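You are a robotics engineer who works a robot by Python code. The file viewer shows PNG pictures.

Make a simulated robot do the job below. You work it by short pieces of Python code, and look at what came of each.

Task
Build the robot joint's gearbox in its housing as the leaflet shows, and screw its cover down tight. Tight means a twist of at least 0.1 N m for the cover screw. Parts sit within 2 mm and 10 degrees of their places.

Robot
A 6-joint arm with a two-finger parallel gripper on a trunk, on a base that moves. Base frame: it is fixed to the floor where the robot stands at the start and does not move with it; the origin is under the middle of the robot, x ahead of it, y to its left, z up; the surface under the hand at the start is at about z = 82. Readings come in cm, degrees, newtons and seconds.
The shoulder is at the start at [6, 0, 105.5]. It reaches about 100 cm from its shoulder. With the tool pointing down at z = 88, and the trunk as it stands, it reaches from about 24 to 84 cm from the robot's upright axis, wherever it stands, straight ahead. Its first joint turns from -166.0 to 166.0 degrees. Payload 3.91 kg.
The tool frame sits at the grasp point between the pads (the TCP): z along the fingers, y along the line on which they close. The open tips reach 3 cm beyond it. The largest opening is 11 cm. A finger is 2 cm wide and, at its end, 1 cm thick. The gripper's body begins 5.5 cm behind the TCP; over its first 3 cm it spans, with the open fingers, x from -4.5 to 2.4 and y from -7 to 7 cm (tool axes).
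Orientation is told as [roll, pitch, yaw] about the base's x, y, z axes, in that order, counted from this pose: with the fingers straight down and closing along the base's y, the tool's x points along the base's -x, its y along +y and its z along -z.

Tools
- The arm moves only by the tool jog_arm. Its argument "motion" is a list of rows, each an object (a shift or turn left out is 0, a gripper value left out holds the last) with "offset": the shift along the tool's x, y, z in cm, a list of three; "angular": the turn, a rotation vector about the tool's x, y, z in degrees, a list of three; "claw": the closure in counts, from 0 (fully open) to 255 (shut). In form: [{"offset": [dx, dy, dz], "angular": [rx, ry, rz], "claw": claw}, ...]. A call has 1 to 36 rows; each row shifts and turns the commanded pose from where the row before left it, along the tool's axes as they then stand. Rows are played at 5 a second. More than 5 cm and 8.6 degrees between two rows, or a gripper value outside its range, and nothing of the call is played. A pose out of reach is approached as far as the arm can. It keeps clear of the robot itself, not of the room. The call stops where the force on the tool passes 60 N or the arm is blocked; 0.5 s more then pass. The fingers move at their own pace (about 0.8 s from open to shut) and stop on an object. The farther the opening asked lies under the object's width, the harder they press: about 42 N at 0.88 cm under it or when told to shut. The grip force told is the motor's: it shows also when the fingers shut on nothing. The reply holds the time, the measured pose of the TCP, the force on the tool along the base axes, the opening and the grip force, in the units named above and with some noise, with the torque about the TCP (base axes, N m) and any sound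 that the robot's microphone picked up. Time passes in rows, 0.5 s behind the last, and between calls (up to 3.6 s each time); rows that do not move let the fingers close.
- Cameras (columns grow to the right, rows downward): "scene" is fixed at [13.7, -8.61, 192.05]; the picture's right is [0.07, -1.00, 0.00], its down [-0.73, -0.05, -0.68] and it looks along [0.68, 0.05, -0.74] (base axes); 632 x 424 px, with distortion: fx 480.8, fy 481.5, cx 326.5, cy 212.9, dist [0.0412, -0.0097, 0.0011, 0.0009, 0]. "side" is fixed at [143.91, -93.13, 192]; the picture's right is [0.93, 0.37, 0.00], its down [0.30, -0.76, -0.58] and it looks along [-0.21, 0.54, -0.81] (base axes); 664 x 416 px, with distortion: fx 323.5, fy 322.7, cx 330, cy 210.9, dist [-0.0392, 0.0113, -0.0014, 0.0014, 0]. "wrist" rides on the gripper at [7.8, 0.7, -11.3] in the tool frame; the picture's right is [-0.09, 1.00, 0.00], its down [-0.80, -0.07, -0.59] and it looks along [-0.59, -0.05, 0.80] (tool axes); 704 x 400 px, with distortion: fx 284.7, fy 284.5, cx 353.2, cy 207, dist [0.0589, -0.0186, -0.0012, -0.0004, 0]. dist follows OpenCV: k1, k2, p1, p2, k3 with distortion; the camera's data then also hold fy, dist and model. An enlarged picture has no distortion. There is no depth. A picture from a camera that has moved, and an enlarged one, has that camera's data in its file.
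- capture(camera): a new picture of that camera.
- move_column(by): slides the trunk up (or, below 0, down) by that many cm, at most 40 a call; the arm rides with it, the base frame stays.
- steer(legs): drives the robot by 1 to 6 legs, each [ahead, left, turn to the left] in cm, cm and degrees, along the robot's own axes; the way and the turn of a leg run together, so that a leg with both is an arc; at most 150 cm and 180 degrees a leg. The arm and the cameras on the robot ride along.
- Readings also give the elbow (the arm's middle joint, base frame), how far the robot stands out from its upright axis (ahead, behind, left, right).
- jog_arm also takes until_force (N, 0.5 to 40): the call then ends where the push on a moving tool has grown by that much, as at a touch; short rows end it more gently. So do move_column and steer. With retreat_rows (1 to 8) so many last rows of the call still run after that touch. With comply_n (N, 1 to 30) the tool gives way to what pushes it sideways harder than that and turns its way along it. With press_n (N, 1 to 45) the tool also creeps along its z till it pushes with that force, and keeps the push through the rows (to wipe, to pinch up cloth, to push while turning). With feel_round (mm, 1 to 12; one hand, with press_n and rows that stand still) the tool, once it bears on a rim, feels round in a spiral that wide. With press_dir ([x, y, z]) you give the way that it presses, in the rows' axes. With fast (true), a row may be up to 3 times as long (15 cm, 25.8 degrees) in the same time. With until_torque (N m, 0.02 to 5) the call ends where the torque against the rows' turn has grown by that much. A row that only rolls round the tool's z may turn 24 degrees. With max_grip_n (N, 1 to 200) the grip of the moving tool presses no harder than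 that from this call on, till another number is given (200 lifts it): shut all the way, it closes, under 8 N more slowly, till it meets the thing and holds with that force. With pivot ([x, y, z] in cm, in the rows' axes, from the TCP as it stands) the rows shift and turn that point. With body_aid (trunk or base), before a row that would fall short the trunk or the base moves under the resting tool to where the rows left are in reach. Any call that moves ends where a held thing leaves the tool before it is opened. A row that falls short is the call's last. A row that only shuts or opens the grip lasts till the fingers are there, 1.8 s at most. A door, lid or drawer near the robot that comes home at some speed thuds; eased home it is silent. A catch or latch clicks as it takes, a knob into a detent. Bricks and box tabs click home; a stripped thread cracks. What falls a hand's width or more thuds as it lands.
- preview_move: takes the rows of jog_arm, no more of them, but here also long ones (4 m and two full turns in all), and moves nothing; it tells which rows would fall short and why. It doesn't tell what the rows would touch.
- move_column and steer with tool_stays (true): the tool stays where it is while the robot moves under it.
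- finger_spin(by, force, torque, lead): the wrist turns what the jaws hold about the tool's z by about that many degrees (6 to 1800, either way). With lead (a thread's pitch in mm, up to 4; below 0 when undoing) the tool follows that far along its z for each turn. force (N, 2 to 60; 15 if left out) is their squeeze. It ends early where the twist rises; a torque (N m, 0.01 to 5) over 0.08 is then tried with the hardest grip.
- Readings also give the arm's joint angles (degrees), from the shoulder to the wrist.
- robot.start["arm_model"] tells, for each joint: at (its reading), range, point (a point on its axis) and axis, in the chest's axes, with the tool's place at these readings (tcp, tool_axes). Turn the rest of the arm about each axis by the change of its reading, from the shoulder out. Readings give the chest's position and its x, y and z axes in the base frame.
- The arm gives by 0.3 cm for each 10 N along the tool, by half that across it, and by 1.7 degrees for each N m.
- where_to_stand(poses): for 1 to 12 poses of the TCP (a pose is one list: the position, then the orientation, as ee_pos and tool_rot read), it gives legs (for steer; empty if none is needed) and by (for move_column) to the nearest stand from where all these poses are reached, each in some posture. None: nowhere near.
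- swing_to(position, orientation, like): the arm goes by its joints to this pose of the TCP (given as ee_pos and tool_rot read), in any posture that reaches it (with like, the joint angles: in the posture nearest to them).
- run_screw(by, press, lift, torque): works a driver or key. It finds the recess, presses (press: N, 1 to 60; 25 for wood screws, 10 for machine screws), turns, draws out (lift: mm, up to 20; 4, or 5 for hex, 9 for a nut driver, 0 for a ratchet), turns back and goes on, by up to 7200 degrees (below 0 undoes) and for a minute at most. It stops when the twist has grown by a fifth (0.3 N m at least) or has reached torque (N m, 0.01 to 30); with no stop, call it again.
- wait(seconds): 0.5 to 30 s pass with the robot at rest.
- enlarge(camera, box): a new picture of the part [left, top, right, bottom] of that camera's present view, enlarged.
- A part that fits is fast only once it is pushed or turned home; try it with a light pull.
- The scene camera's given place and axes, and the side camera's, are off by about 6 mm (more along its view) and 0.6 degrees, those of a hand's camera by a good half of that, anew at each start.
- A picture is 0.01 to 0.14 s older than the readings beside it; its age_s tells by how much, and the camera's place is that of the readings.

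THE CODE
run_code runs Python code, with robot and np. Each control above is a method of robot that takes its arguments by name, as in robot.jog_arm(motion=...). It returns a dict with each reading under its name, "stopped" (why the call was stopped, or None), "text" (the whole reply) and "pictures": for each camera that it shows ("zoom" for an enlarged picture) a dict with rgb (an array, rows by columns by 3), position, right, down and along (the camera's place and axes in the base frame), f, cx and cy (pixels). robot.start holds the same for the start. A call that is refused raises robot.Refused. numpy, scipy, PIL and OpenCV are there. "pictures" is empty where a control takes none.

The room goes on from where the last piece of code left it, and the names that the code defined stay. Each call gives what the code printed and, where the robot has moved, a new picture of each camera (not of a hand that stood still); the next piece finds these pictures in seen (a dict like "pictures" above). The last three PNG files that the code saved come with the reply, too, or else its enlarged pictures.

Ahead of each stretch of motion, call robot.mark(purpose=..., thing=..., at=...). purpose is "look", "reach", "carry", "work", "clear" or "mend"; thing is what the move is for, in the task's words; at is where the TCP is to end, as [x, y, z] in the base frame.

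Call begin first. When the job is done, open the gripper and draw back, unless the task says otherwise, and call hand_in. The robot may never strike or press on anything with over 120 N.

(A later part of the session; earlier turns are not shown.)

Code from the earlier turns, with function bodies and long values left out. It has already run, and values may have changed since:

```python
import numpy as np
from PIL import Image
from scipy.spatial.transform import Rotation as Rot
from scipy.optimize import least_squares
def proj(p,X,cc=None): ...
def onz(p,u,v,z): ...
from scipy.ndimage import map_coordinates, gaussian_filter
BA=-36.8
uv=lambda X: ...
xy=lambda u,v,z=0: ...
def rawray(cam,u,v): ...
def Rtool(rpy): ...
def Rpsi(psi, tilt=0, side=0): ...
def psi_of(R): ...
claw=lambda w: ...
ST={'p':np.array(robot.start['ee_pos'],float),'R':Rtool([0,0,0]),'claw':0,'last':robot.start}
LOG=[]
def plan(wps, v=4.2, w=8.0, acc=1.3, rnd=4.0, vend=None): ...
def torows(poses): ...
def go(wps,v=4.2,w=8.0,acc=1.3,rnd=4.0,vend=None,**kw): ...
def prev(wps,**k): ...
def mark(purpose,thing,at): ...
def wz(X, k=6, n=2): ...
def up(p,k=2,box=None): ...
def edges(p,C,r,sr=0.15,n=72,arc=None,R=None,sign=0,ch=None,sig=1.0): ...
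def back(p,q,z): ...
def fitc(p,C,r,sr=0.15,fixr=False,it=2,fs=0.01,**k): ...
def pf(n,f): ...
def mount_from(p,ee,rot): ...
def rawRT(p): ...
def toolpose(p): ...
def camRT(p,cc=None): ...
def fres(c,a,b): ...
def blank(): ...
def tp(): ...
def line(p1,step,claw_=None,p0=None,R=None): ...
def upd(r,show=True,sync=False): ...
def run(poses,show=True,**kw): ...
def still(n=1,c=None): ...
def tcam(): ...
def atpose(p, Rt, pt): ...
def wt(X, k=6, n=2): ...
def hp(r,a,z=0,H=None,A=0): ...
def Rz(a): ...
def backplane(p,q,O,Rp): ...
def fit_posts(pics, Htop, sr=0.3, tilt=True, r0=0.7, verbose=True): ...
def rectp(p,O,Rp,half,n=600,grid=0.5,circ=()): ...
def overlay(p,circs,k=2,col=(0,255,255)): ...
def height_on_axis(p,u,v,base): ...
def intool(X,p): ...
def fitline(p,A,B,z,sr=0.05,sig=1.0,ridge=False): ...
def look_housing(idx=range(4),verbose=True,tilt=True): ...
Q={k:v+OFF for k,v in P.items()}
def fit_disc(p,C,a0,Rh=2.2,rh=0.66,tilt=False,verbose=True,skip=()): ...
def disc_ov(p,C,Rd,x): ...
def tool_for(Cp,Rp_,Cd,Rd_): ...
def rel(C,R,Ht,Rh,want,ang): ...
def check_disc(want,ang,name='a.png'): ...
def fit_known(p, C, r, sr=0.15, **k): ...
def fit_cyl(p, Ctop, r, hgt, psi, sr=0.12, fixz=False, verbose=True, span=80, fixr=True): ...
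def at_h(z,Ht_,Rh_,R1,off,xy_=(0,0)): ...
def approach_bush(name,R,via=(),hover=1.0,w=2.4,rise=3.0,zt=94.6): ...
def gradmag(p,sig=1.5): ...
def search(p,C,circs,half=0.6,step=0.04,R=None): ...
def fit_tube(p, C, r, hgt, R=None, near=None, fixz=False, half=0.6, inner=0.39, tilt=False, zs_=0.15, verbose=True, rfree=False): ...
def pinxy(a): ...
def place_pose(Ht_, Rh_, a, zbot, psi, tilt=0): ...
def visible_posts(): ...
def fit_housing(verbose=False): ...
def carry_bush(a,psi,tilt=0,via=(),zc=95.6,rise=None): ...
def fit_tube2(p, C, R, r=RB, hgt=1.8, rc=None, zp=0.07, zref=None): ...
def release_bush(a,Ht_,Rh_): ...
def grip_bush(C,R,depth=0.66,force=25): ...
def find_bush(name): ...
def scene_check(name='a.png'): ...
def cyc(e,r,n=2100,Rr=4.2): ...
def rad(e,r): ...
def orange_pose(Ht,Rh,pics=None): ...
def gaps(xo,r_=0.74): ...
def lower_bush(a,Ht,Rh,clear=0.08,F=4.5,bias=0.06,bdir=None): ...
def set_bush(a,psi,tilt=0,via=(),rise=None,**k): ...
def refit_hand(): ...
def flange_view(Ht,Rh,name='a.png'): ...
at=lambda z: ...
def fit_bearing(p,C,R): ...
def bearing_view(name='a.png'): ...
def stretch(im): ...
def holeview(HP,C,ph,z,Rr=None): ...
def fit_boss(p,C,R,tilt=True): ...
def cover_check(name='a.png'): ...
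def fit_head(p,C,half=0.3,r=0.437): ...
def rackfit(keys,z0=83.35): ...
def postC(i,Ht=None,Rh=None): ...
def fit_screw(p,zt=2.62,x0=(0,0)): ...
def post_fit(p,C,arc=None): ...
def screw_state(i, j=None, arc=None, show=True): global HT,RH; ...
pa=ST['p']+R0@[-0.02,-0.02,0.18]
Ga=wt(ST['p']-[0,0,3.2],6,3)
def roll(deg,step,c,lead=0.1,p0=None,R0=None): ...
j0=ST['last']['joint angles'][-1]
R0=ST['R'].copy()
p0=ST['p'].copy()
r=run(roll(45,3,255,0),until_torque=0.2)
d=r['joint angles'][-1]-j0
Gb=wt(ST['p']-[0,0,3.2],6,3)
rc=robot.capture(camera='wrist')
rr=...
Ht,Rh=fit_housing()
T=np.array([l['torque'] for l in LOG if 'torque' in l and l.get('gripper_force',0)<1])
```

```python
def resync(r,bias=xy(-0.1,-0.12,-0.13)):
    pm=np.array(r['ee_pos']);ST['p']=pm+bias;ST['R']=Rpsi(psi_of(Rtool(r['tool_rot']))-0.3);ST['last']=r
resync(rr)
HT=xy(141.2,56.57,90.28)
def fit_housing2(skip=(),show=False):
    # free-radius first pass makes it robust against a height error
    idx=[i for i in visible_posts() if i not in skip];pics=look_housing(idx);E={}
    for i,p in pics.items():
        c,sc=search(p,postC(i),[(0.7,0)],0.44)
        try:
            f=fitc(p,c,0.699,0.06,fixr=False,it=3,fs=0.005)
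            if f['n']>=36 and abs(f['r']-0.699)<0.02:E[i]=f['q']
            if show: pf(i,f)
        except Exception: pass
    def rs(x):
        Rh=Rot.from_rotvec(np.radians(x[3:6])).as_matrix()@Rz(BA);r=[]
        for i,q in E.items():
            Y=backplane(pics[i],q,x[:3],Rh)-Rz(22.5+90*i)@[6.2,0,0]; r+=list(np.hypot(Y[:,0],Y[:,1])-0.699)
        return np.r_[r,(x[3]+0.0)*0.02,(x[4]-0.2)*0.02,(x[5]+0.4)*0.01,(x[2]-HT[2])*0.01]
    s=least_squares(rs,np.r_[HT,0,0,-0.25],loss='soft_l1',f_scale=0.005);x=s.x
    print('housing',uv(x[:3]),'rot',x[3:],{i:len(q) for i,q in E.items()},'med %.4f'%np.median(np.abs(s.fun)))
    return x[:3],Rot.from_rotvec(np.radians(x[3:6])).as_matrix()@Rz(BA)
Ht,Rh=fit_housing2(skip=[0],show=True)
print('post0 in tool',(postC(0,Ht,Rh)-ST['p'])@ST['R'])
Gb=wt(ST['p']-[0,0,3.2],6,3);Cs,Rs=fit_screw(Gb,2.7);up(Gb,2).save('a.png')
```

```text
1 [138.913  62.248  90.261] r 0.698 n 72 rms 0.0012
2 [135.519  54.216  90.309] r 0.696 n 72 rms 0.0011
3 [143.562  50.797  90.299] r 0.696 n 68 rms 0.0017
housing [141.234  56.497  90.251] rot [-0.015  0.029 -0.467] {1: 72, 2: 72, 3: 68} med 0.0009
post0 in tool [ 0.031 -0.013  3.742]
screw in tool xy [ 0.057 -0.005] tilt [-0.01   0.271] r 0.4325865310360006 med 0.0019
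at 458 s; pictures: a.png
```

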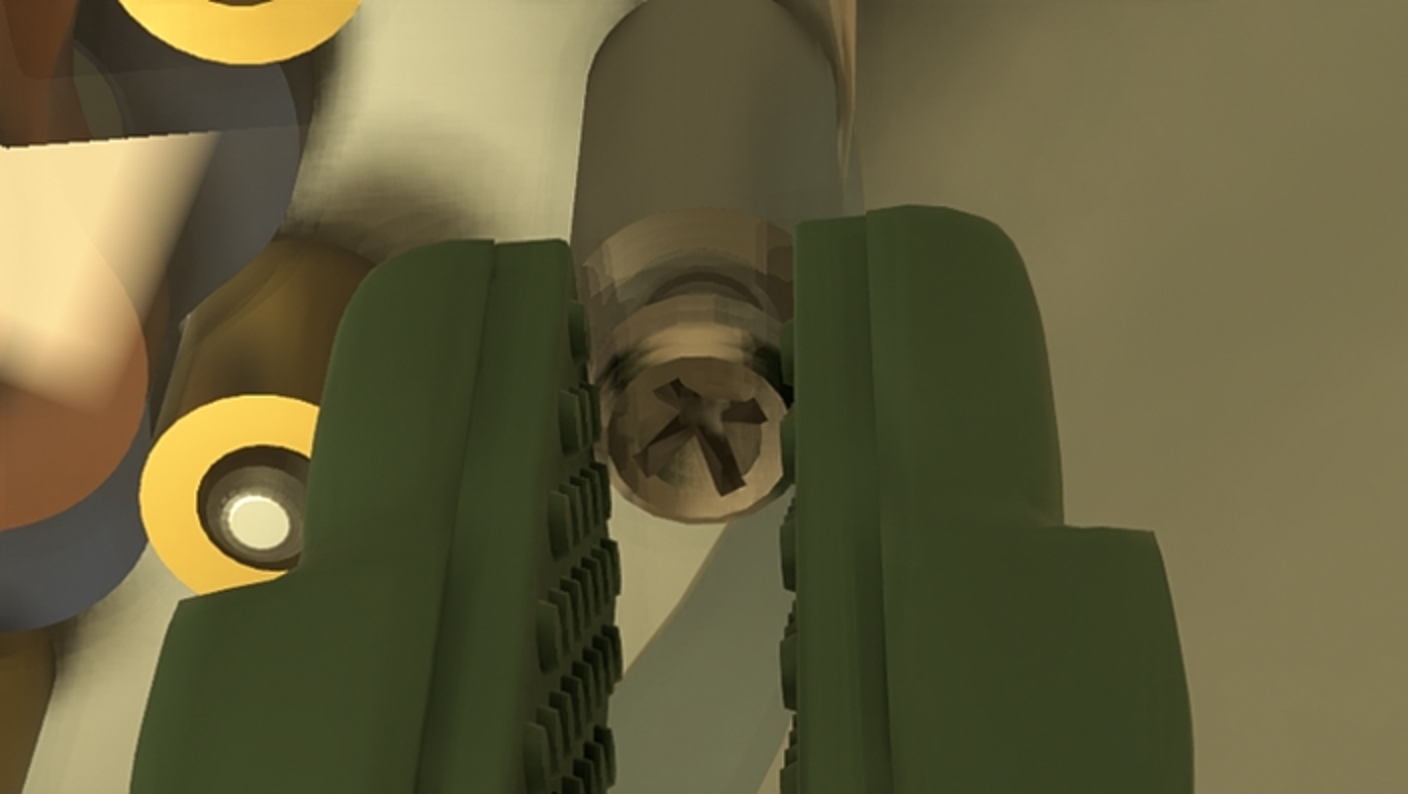

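```python
R0=ST['R'].copy();pa=ST['p']+R0@[0,0,0.09]
r=run([(ST['p'].copy(),R0,claw(1.5)),(ST['p'].copy(),R0,claw(1.5)),(pa,R0,claw(1.5)),(pa,R0,255),(pa,R0,255),(pa,R0,255)])
Ga=wt(ST['p']-[0,0,3.2],6,3);Cs,Rs=fit_screw(Ga)
j0=ST['last']['joint angles'][-1];R0=ST['R'].copy();p0=ST['p'].copy()
r=run(roll(36,4,255,0),until_torque=0.15)
d=r['joint angles'][-1]-j0;print('turned',d);ST['R']=R0@Rz(d);ST['p']=p0
Gb=wt(ST['p']-[0,0,3.2],6,3);Cs,Rs=fit_screw(Gb)
Image.fromarray(np.hstack([np.array(up(g,3).crop((750,300,1350,900))) for g in (Ga,Gb)])).save('a.png')
```

```text
t 460.6 uvz [147.104  58.895  94.09 ] psi -60.1 cmd-meas [-0.1  -0.09 -0.19] [ 0.05  0.4  -0.4 ] F [0.2, 0.9, 3.9] T [0.01, 0.05, 0.0] w 0.88 gf 41.9 J [-13.1, 52.4, 0.0, 64.8, -0.1, 62.3, 109.3]
['mean force: [-0.71, 1.15, 3.7]']
screw in tool xy [ 0.089 -0.021] tilt [4.866 1.71 ] r 0.44805724451998774 med 0.0032
t 464.3 uvz [147.094  58.875  94.12 ] psi -90.5 cmd-meas [-0.09 -0.07 -0.22] [-0.24  0.44 26.  ] F [-0.4, 0.1, 0.4] T [0.02, 0.0, 0.02] w 0.94 gf 42.3 J [-13.1, 52.3, 0.0, 64.9, 0.1, 62.2, 139.6]
['stopped in row 9: the torque grew by the amount asked; the commanded pose is now the measured one']
turned 30.299999999999997
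screw in tool xy [0.125 0.001] tilt [ 0.101 -0.418] r 0.43080339212819396 med 0.0015
at 464 s; pictures: scene, wrist, side, a.png
```

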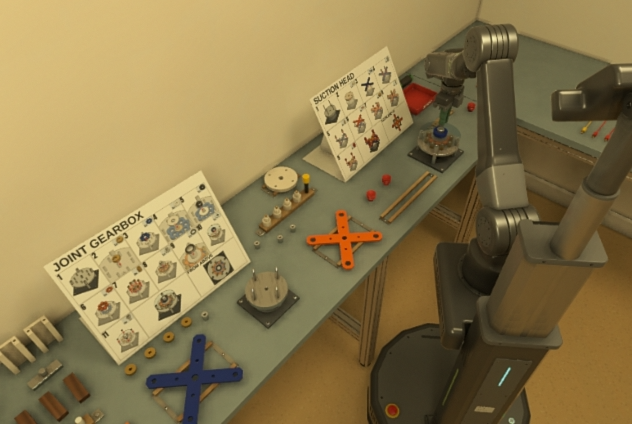

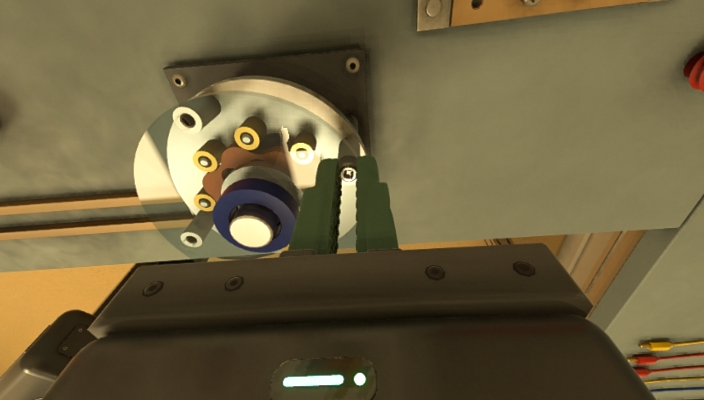

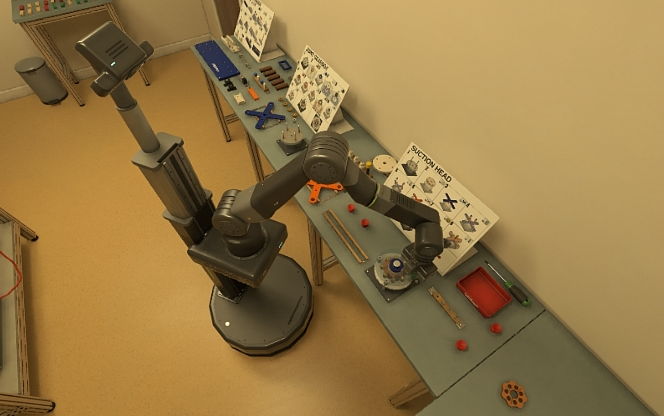

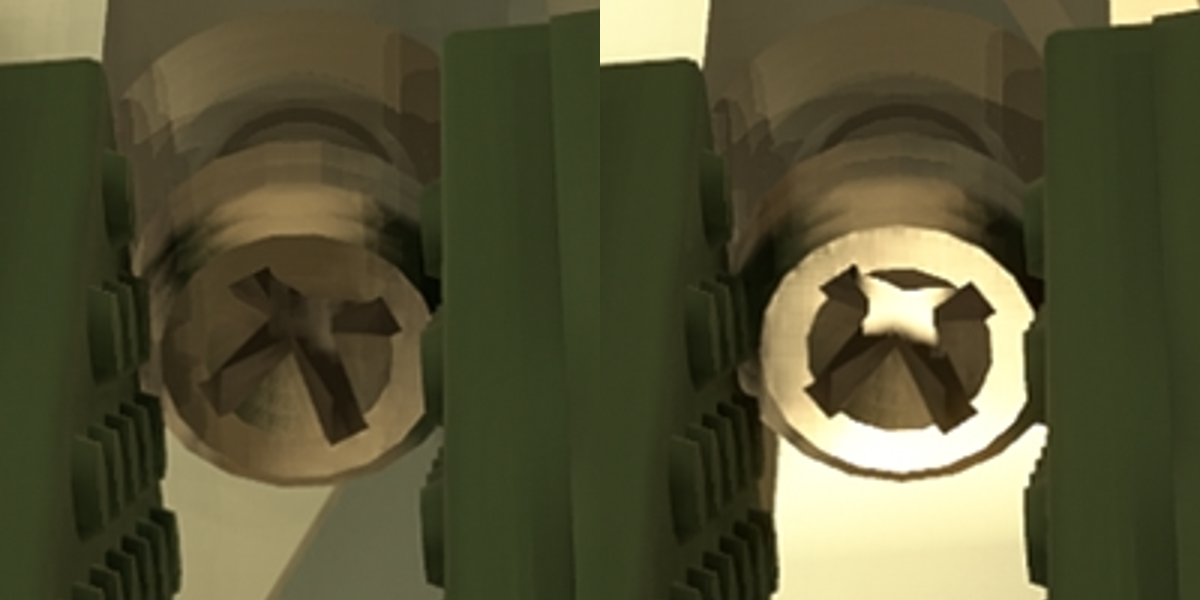

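```python
def cross_angle(p,Cs,Rs):
    # angle of the recess' arms on the head's top (deg, clockwise from above, mod 90, bench frame)
    th=np.radians(np.arange(0,360,1.0));g=p['rgb'].astype(float).sum(2);v=0
    for rr_ in (0.305,0.315,0.325):
        q=proj(p,Cs+rr_*np.c_[np.cos(th+np.radians(BA)),np.sin(th+np.radians(BA)),0*th]);v=v+np.log(map_coordinates(g,[q[:,1],q[:,0]],order=1)+5)
    z=(-(v-v.mean())*np.exp(4j*th)).sum()
    return (-np.degrees(np.angle(z))/4)%90
print(cross_angle(Gb,Cs,Rs))
resync(r);Ga=wt(ST['p']-[0,0,3.2],6,3);Cs,Rs=fit_screw(Ga);a0=cross_angle(Ga,Cs,Rs)
j0=ST['last']['joint angles'][-1];R0=ST['R'].copy();p0=ST['p'].copy()
r=run(roll(28,4,255,0),until_torque=0.2)
d=r['joint angles'][-1]-j0;print('turned',d);ST['R']=R0@Rz(d);ST['p']=p0
Gb=wt(ST['p']-[0,0,3.2],6,3);Cs,Rs=fit_screw(Gb);print('screw',a0,cross_angle(Gb,Cs,Rs))
Image.fromarray(np.hstack([np.array(up(g,3).crop((750,300,1350,900))) for g in (Ga,Gb)])).save('a.png')
```

```text
60.23469721428536
screw in tool xy [0.125 0.001] tilt [ 0.102 -0.4  ] r 0.43078245467624154 med 0.0015
t 466.4 uvz [147.08   58.877  94.13 ] psi -118.4 cmd-meas [-0.09 -0.12 -0.14] [-0.25  0.55 -0.4 ] F [-2.1, 1.1, 2.4] T [0.05, 0.07, 0.07] w 0.87 gf 41.8 J [-13.0, 52.3, 0.0, 64.9, 0.2, 62.1, 167.4]
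turned 27.80000000000001
screw in tool xy [0.133 0.015] tilt [-0.054 -0.239] r 0.4310552772109218 med 0.0011
screw 60.235478617059215 67.44135494144038
at 466 s; pictures: scene, wrist, side, a.png
```

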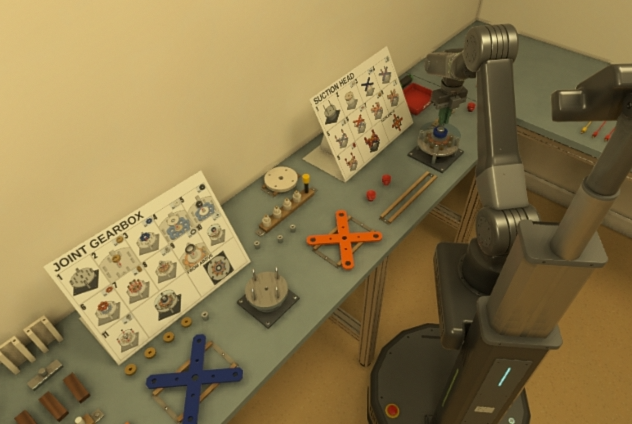

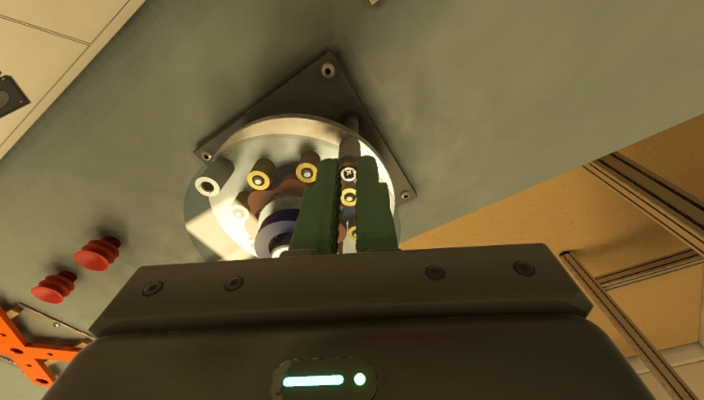

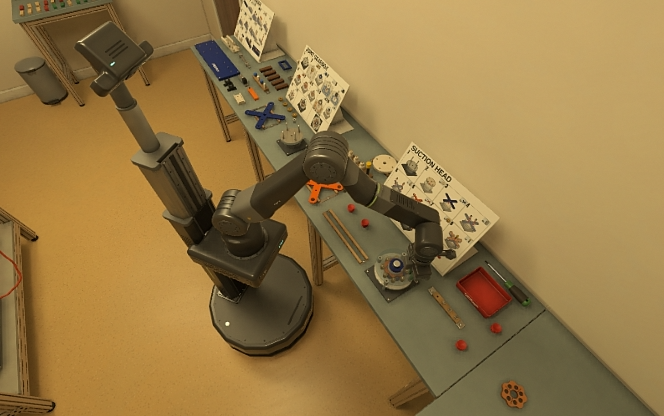

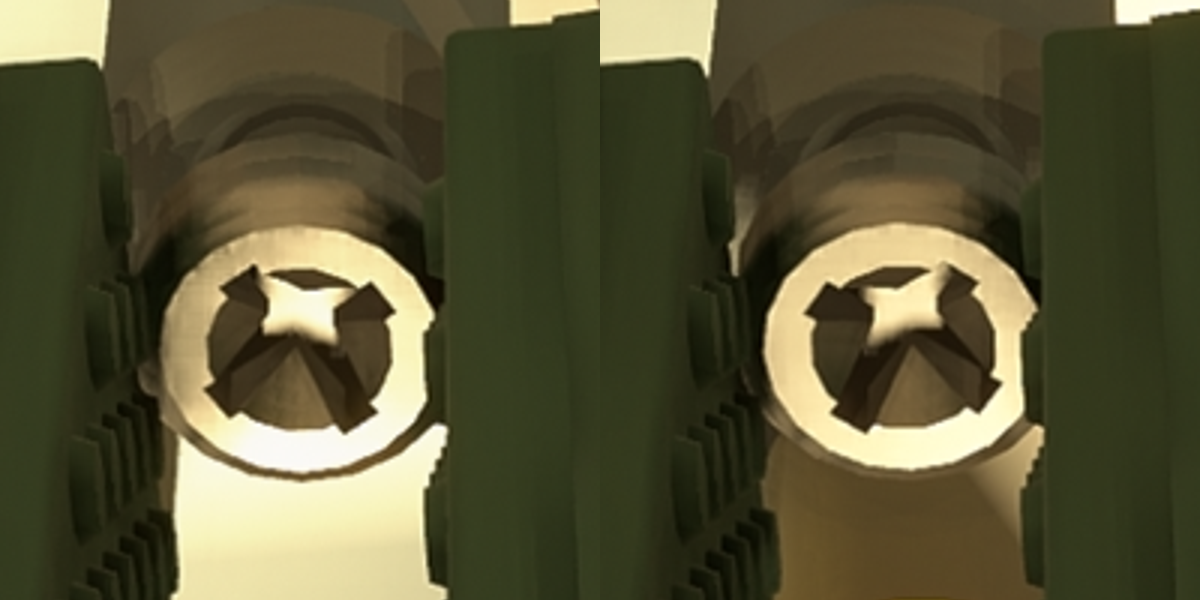

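```python
resync(r)
p0=ST['p'].copy();R0=ST['R'].copy()
Q['sc1']=xy(158.80,65.40,83.35);Q['sc2']=xy(161.80,65.37,83.35);Q['sc3']=xy(164.80,65.34,83.35)
mark('clear','cover screw',p0+[0,0,1.5])
r=run([(p0,R0,claw(1.8)),(p0,R0,claw(1.8))],show=False)
ph=Q['sc1']+[0,0,3+0.7]
mark('reach','cover screw',Q['sc1']+[0,0,2.45])
r=go([(p0+[0,0,2.0],None,None),(np.r_[ph[:2],p0[2]+0.5],Rpsi(-25),None),(ph,Rpsi(0),None)],v=3.2,rnd=4)
X,HP,HF=rackfit(['sc1','sc3'])
up(HP['sc1'],2).save('a.png')
```

```text
t 471.9 uvz [159.076  65.628  87.53 ] psi 0.1 cmd-meas [-0.28 -0.23 -0.48] [-0.3  0.6 -0.1] F [-0.7, 0.8, 0.5] T [-0.02, 0.01, -0.02] w 1.78 gf 0.1 J [-9.4, 74.9, 0.0, 28.6, 0.2, 75.7, 45.4]
sc1 [158.534  65.34   83.35 ] r 0.449 n 37 rms 0.0040
sc3 [164.409  65.314  83.35 ] r 0.426 n 66 rms 0.0028
spacing 2.937415912622462 head [158.695  65.324  83.03 ] [ 0.105 -0.076  4.02 ] r 0.4581758730305456
at 472 s; pictures: scene, wrist, side, a.png
```

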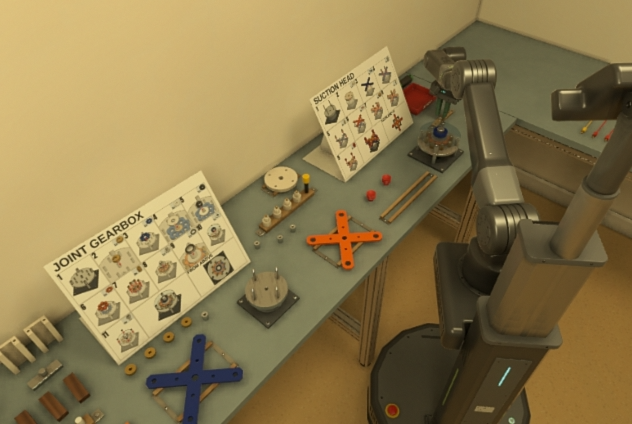

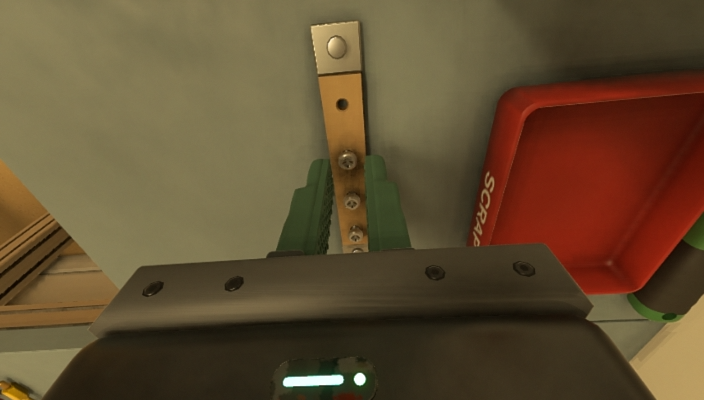

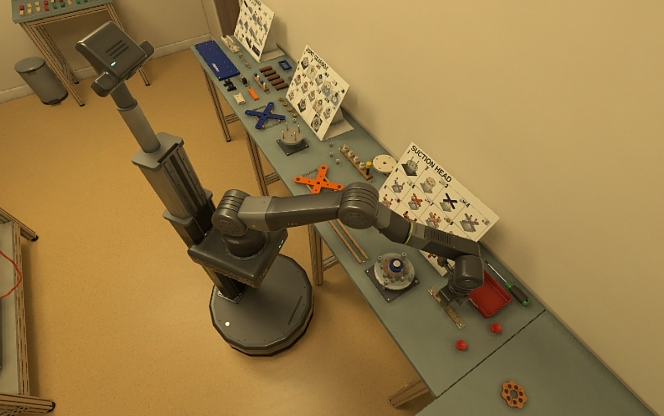

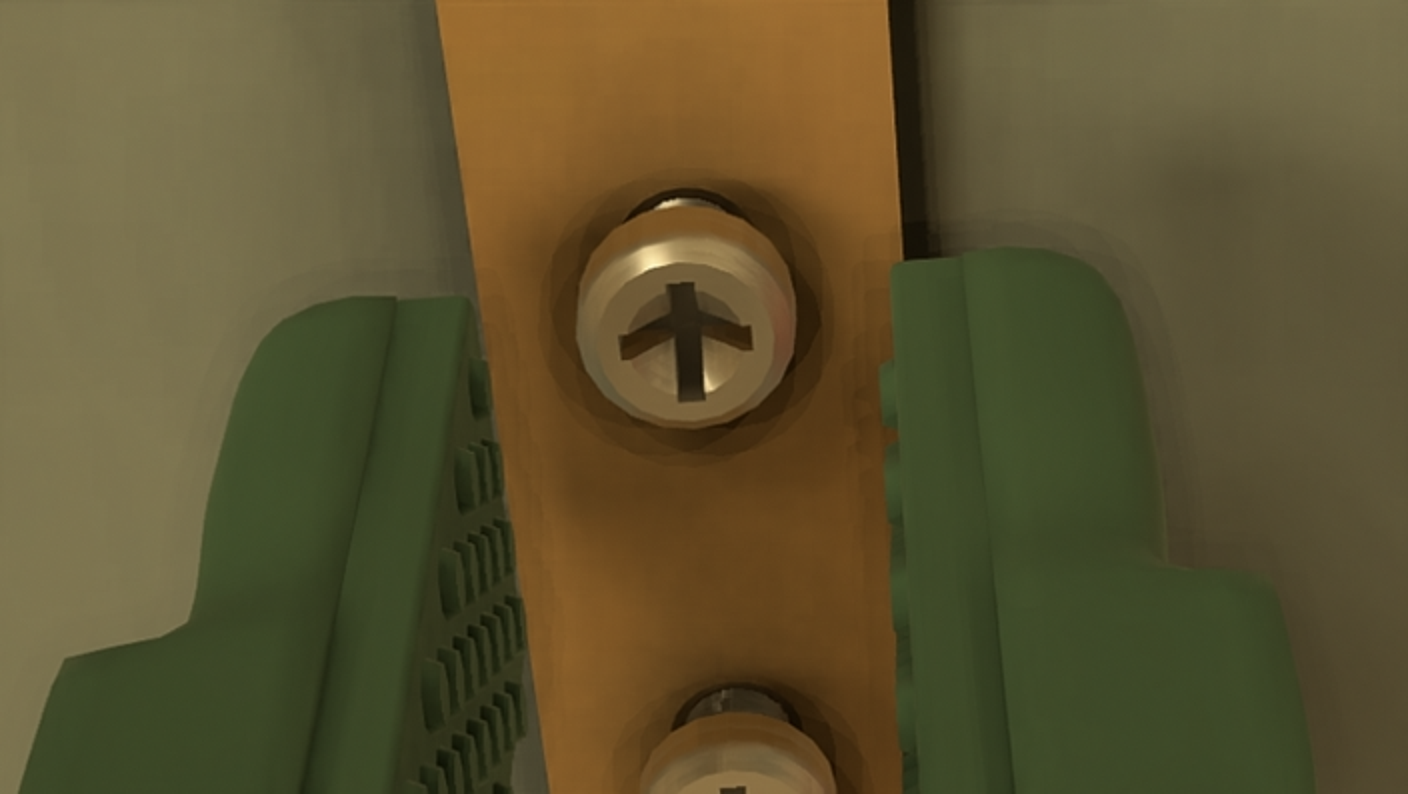

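```python
def resync(r,bias=xy(-0.1,-0.15,-0.13)):
    pm=np.array(r['ee_pos']);ST['p']=pm+bias;ST['R']=Rot.from_rotvec(np.radians([0,0,-0.3])).as_matrix()@Rtool(r['tool_rot']);ST['last']=r
resync(r)
def fit_head(p,C,half=0.3,r=0.435):
    c,sc=search(p,C,[(r,0),(0.32,0)][:1]+[(0.55,-0.4)],half,0.015)
    best=None
    for dx in (0,-0.04,0.04,-0.08,0.08):
        try:f=fitc(p,c+p['cR']@[dx,0,0],r,0.035,it=3,fs=0.003)
        except Exception: continue
        if abs(f['r']-r)<0.015 and (best is None or f['n']>best['n']):best=f
    return best or f
X,HP,HF=rackfit(['sc1','sc2','sc3'])
overlay(HP['sc1'],[(HF['sc1']['C'],HF['sc1']['r'],np.eye(3))],2).save('a.png')
```

```text
sc1 [158.886  65.434  83.35 ] r 0.438 n 55 rms 0.0017
sc2 [161.917  65.41   83.35 ] r 0.438 n 72 rms 0.0016
sc3 [164.953  65.387  83.35 ] r 0.438 n 65 rms 0.0021
spacing 3.033473672921318 head [158.8    65.442  83.519] [ 0.196 -0.078  3.879] r 0.4329961173647241
at 472 s; pictures: a.png
```

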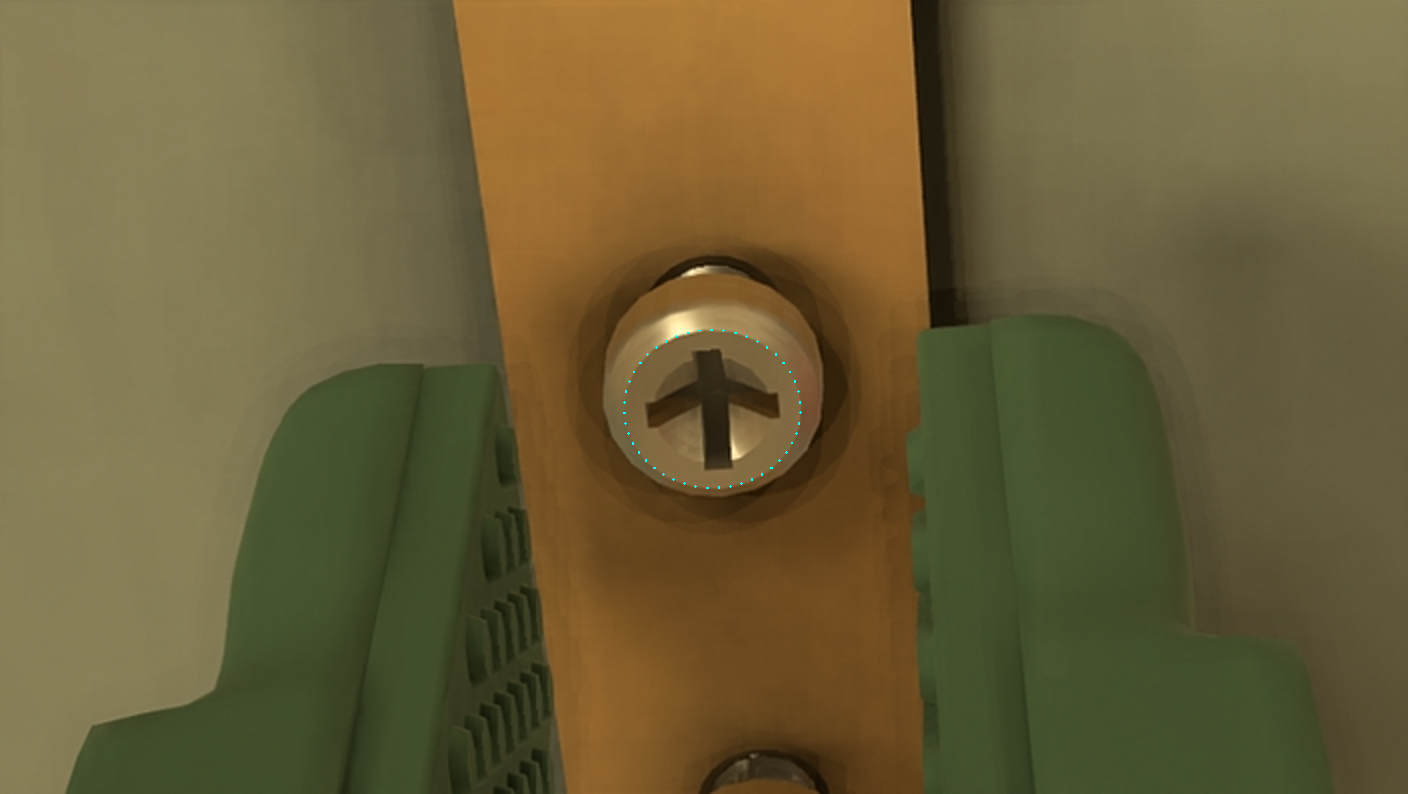

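```python
RT=0.4335
def head_in_tool(zt,x0=(0,0),n=3):
    G=wt(ST['p']+ST['R']@[0,0,zt+0.3],6,n);C=G['cp']+G['cR']@[x0[0],x0[1],zt]
    f=fit_head(G,C,0.33);cam=G['position'];X=cam+(f['C']-cam)*RT/f['r'];t=intool(X,G)
    print('head in tool',t.round(3),'at assumed depth',intool(f['C'],G).round(3),'n',f['n'],'r %.4f'%f['r'])
    return t,intool(f['C'],G),G
pg=X+[0,0,3-0.55];Rv=Rpsi(0)
ps=[(p,Rv,claw(w)) for (p,R,c),w in zip(line(pg,0.4),[1.8,1.7,1.6,1.6,1.6])]
r=run(ps,until_force=5)
t,ta,G=head_in_tool(2.45);up(G,2).save('a.png')
```

```text
t 473.3 uvz [158.816  65.608  86.03 ] psi 0.6 cmd-meas [-0.02 -0.17 -0.06] [ 0.3 -0.1 -0.6] F [0.1, 0.9, -0.4] T [0.0, 0.01, -0.02] w 1.53 gf 0.1 J [-9.7, 76.1, 0.0, 28.6, -0.3, 75.4, 45.3]
head in tool [-0.106 -0.018  2.441] at assumed depth [-0.111 -0.018  2.45 ] n 53 r 0.4338
at 473 s; pictures: scene, wrist, side, a.png
```

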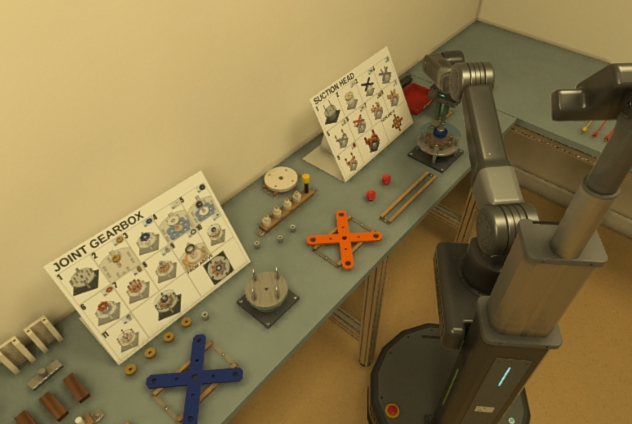

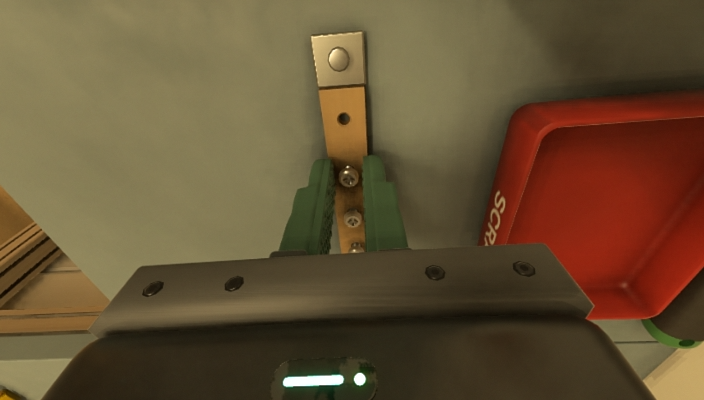

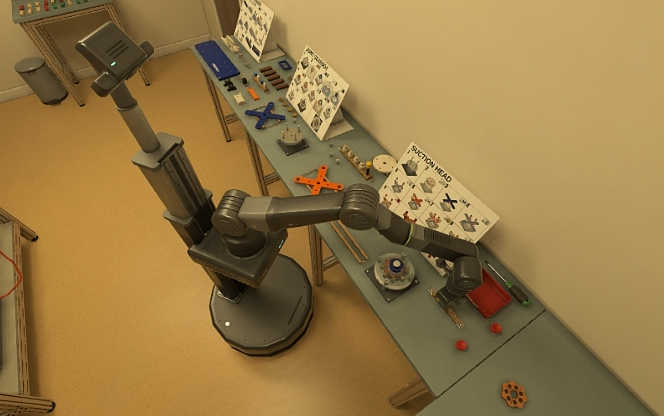

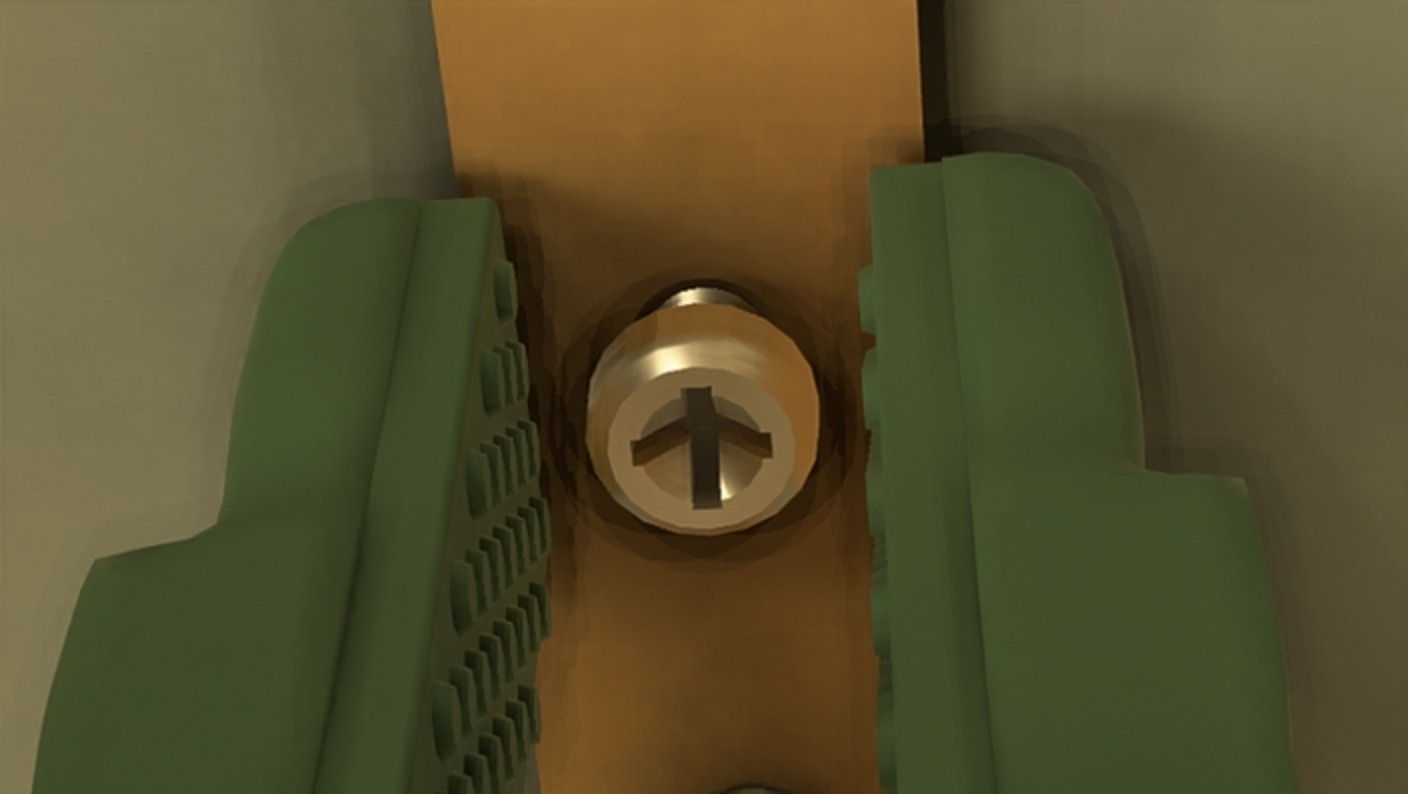

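```python
R0=ST['R'];pg=ST['p']+R0@[-0.13,0,0]
r=run([(pg,R0,claw(1.45)),(pg,R0,claw(1.45)),(pg,R0,255),(pg,R0,255)],max_grip_n=20)
t,ta,G=head_in_tool(2.44)
def carry_screw(i,psi0,psi1,zc,via=None):
    p0=ST['p'].copy();ph=postC(i)+[0,0,0.6+0.5+4.05]
    mark('carry','cover screw',ph-[0,0,1.2])
    r=run(line(p0+[0,0,1.0],0.5),until_force=6,show=False)
    if r['stopped'] or r['width']<0.8: print(r['text']);return r
    d=ph-p0;d[2]=0;L=np.linalg.norm(d);e=d/L
    a=np.r_[(p0+e*2.0)[:2],zc-1.0];b=np.r_[(p0+e*L*0.55)[:2],zc];c=np.r_[(ph-e*0.3)[:2],zc]
    f=lambda s:Rpsi(psi0+(psi1-psi0)*s)
    return go([(a,f(0.25),None),(b,f(0.6),None),(c,f(0.93),None),(ph,f(1),None)],v=4.2,w=8.3,rnd=5)
if 0.85<r['width']<1.15:
    r=carry_screw(2,0,200,98.6)
    Ht,Rh=fit_housing2()
    t,ta,G=head_in_tool(2.44);print('post in tool',intool(postC(2,Ht,Rh),G));Cs,Rs=fit_screw(G,2.44);up(G,2).save('a.png')
```

```text
t 475.5 uvz [159.006  65.688  86.06 ] psi 0.6 cmd-meas [-0.08 -0.25 -0.09] [-0.12 -0.16 -0.6 ] F [-0.1, 0.7, -0.1] T [0.01, 0.02, 0.0] w 0.97 gf 19.5 J [-9.5, 76.2, 0.0, 28.3, 0.1, 75.4, 45.0]
['mean force: [0.02, -0.04, 0.08]']
head in tool [ 0.002 -0.014  2.367] at assumed depth [-0.04  -0.018  2.44 ] n 34 r 0.4358
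t 482.2 uvz [135.548  54.259  95.37 ] psi -159.9 cmd-meas [-0.1  -0.01  0.09] [ 0.25  0.13 -0.1 ] F [0.5, -0.3, -0.2] T [0.0, -0.04, 0.0] w 0.97 gf 20.1 J [-19.7, 39.6, 0.0, 87.6, -0.3, 52.8, -144.3]
housing [141.322  56.768  90.369] rot [ 0.086 -0.034 -0.259] {1: 72, 2: 61, 3: 50} med 0.0009
head in tool [ 0.02  -0.014  2.343] at assumed depth [-0.035 -0.019  2.44 ] n 72 r 0.4366
post in tool [ 0.184 -0.118  5.091]
screw in tool xy [-0.035 -0.019] tilt [-0.387  0.062] r 0.43686195529317645 med 0.0013
at 482 s; pictures: scene, wrist, side, a.png
```

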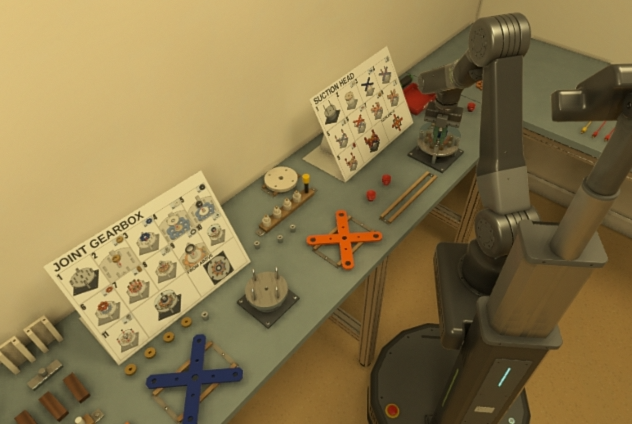

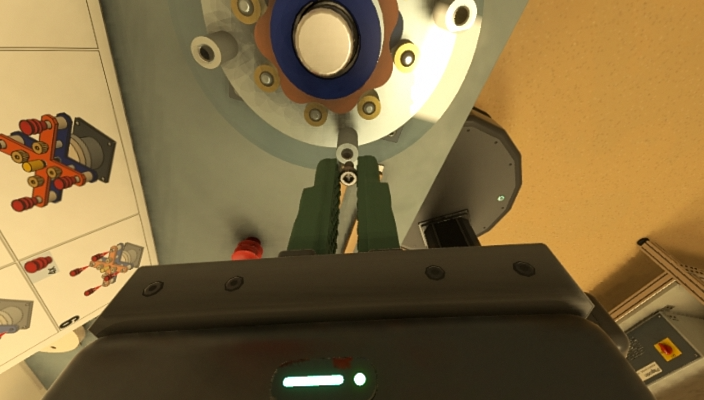

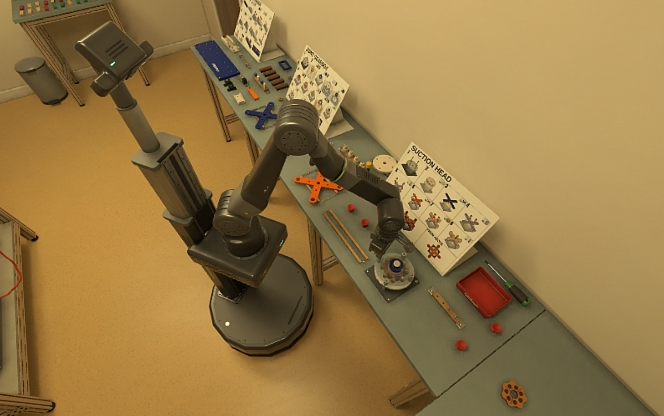

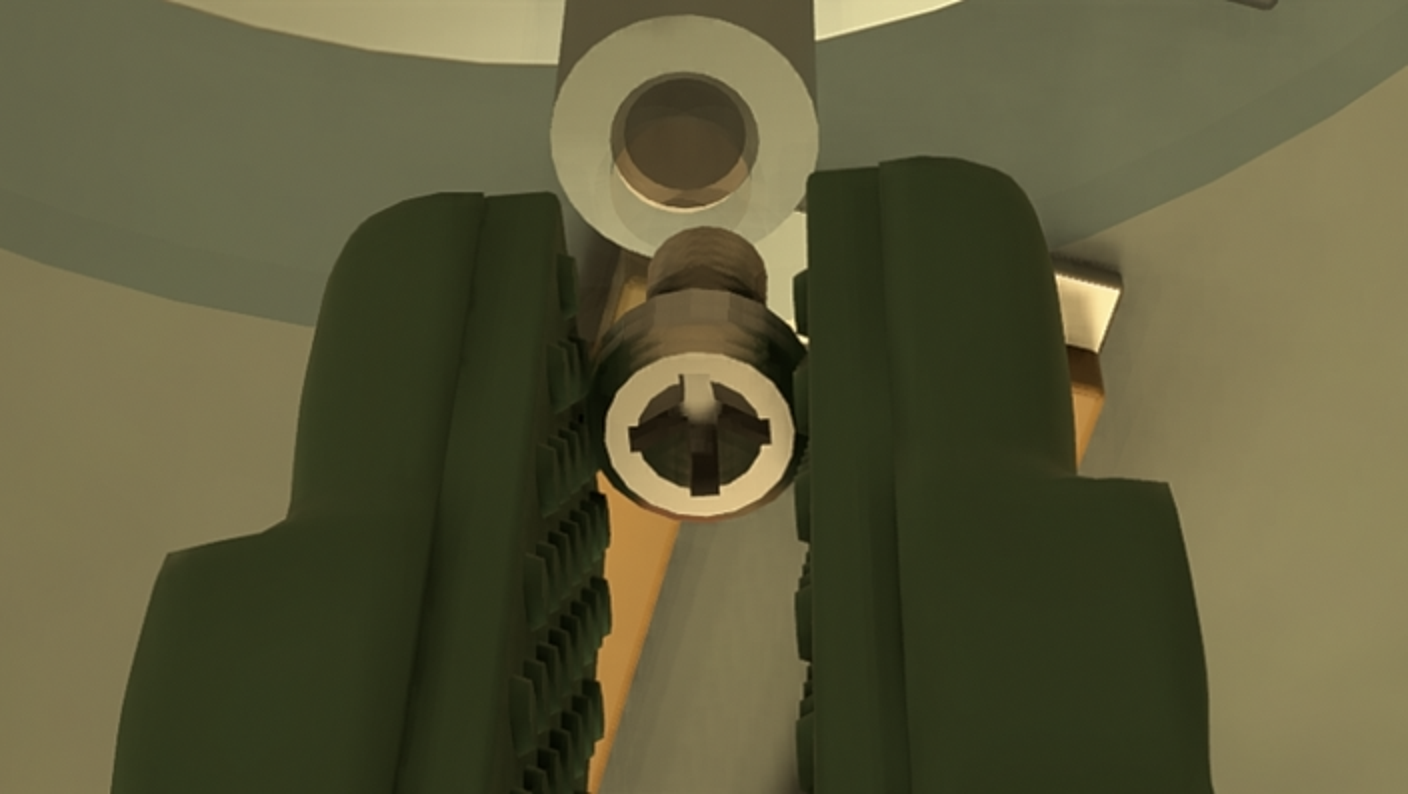

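```python
HT,RH=Ht,Rh
p0=ST['p'].copy();R0=ST['R'].copy()
pa=p0+R0@[0.18,-0.095,0.2]
ps=[(pa,R0,255)]+line(pa+R0@[0,0,0.7],0.24,p0=pa)+line(pa+R0@[0,0,1.02],0.08,p0=pa+R0@[0,0,0.7])
r=run(ps,until_force=3)
print('went',(ST['p']-p0)@R0)
def state(i,show=True,zt=None):
    Ht,Rh=fit_housing2(skip=[i])
    G=wt(ST['p']+ST['R']@[0,0,3.0],6,3);t=intool(postC(i,Ht,Rh),G)
    a=psi_of(ST['R'])+180
    try:
        c0,n=post_fit(G,postC(i,Ht,Rh),arc=(a-45,a+45))
        if n>50:t=intool(c0,G)
    except Exception: n=0
    f=fit_head(G,G['cp']+G['cR']@[t[0],t[1],t[2]-1.25 if zt is None else zt],0.33);q=proj(G,f['C'])[0]
    zz=np.linspace(1.6,3.6,201);hs=np.array([intool(onz(G,q[0],q[1],ST['p'][2]-z),G) for z in zz]);k=np.argmin(np.abs(hs[:,0]-t[0]))
    Cs=G['cp']+G['cR']@hs[k]
    print('post in tool',t.round(3),'n',n,'head',hs[k].round(3),'head above post %.2f'%(t[2]-hs[k][2]),'tips above cover %.2f'%(t[2]-3.6),'cross %.1f'%cross_angle(G,Cs,None))
    if show: overlay(G,[(Cs,0.4335,np.eye(3)),(G['cp']+G['cR']@t,0.7,np.eye(3))],2).save('a.png')
    return t,hs[k],G
t,h,G=state(2,zt=2.4)
```

```text
t 484.4 uvz [135.686  54.225  94.37 ] psi -159.5 cmd-meas [-0.1   0.17  0.  ] [ 0.38 -0.11 -0.5 ] F [-0.8, -2.9, -0.2] T [-0.04, 0.06, -0.04] w 0.97 gf 19.8 J [-19.8, 41.0, 0.0, 87.5, -0.4, 51.6, -144.6]
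["stopped in row 8: the force on the tool changed by as much as was asked; the commanded pose now lies on the row's line, as far along as the tool got"]
went [ 0.18  -0.095  1.089]
housing [141.351  56.714  90.487] rot [ 0.196  0.001 -0.732] {1: 72, 3: 61} med 0.0011
post in tool [ 0.013 -0.012  3.877] n 107 head [ 0.014 -0.006  2.39 ] head above post 1.49 tips above cover 0.28 cross 70.0
at 484 s; pictures: scene, wrist, side, a.png
```

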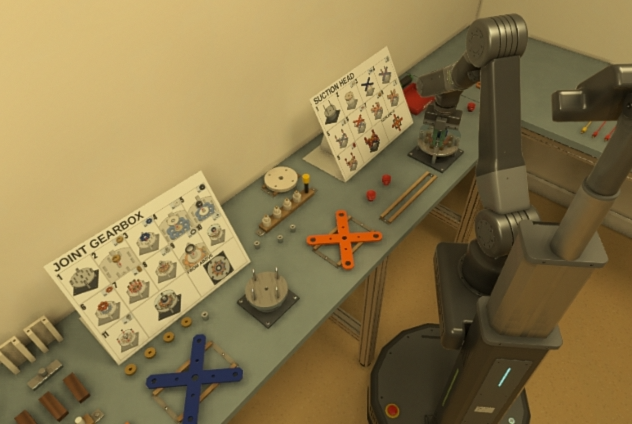

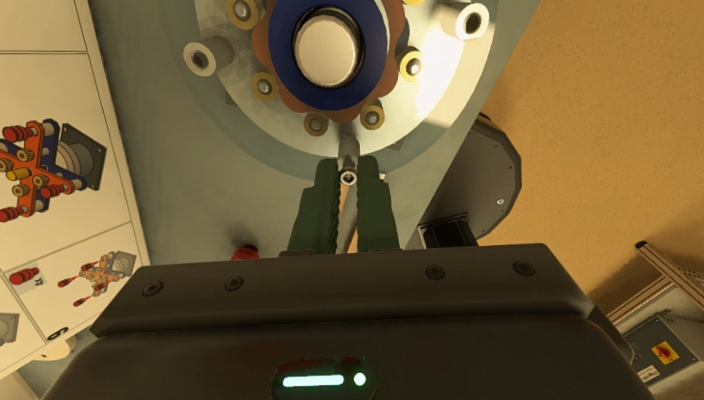

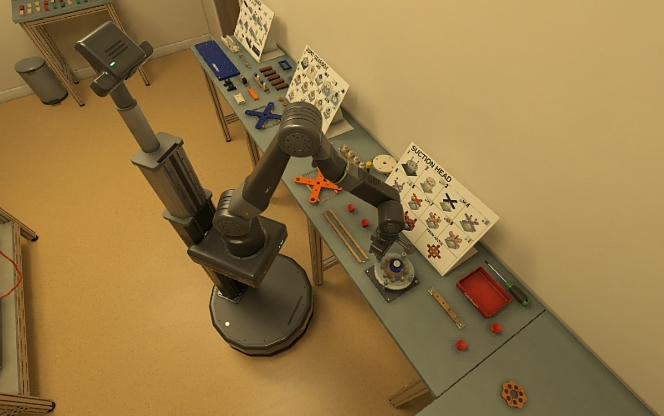

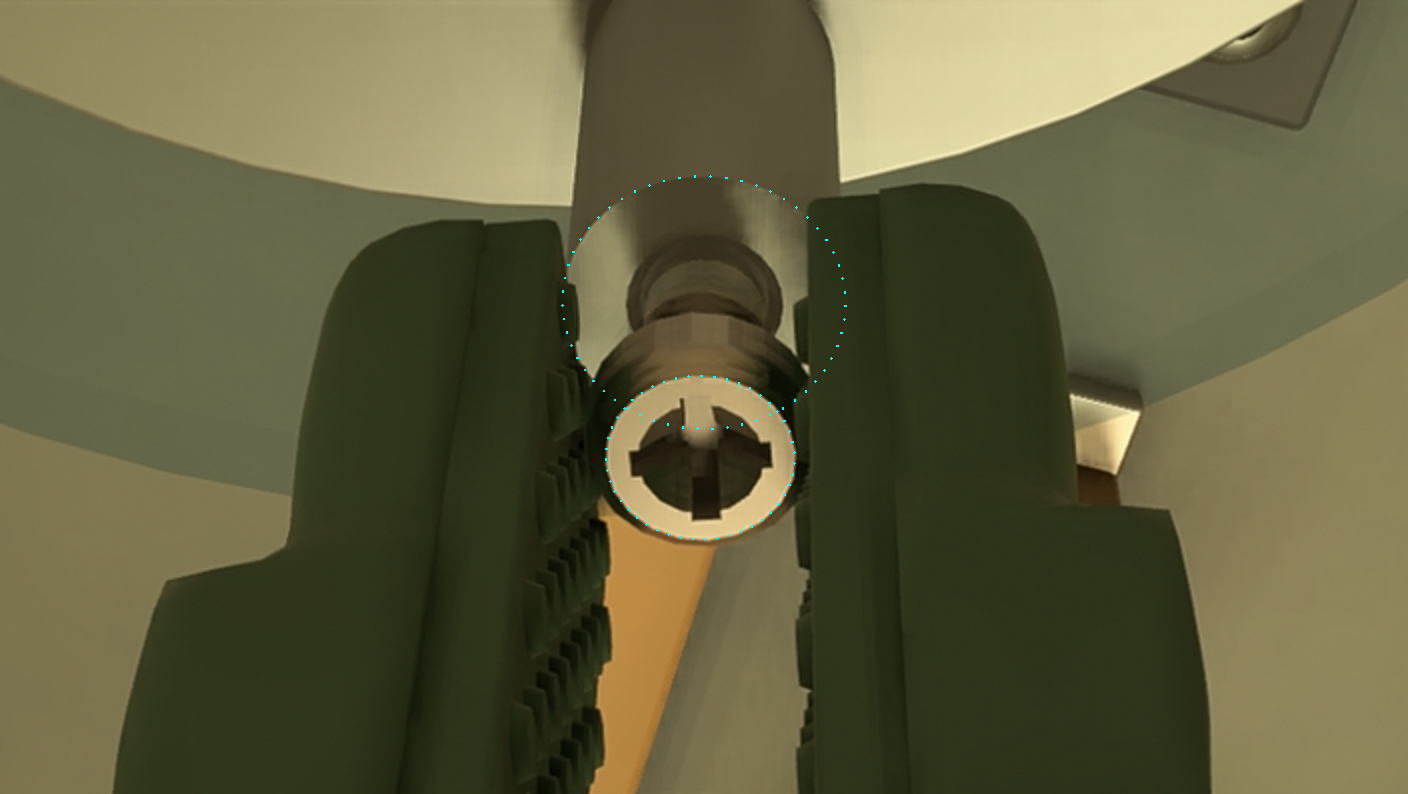

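```python
def steps(deg,vmax=23.5,acc=9.0):
    N=1
    while True:
        k=np.arange(N);sp=np.minimum(vmax,np.minimum((k+1)*acc,(N-k)*acc))
        if sp.sum()>=abs(deg):break
        N+=1
    return np.cumsum(sp)/sp.sum()
def stroke(p0,R0,deg,dp,c):
    return [(p0+dp*s,R0@Rz(deg*s),c) for s in steps(deg)]
mark('work','cover screw',ST['p']-[0,0,0.22])
j0=ST['last']['joint angles'][-1];D=164-j0;TURN=D
ps=stroke(ST['p'].copy(),ST['R'].copy(),D,np.array([-0.01,-0.035,-0.1*D/360]),255)
try:
    r=run(ps,until_torque=0.15)
    t,h,G=state(2,zt=2.4)
except robot.Refused as e: print(e)
```

```text
t 487.7 uvz [135.768  54.348  94.27 ] psi -108.4 cmd-meas [-0.17  0.02  0.01] [ 0.06 -0.08 -0.2 ] F [-1.3, -3.3, 2.2] T [-0.11, 0.06, -0.02] w 0.97 gf 20.0 J [-19.6, 41.1, 0.0, 87.4, 0.0, 51.5, 164.1]
housing [141.299  56.582  90.531] rot [-0.149 -0.295 -0.4  ] {3: 70} med 0.0009
post in tool [-0.124 -0.007  3.788] n 29 head [-0.121 -0.025  2.6  ] head above post 1.19 tips above cover 0.19 cross 17.0
at 488 s; pictures: scene, wrist, side, a.png
```

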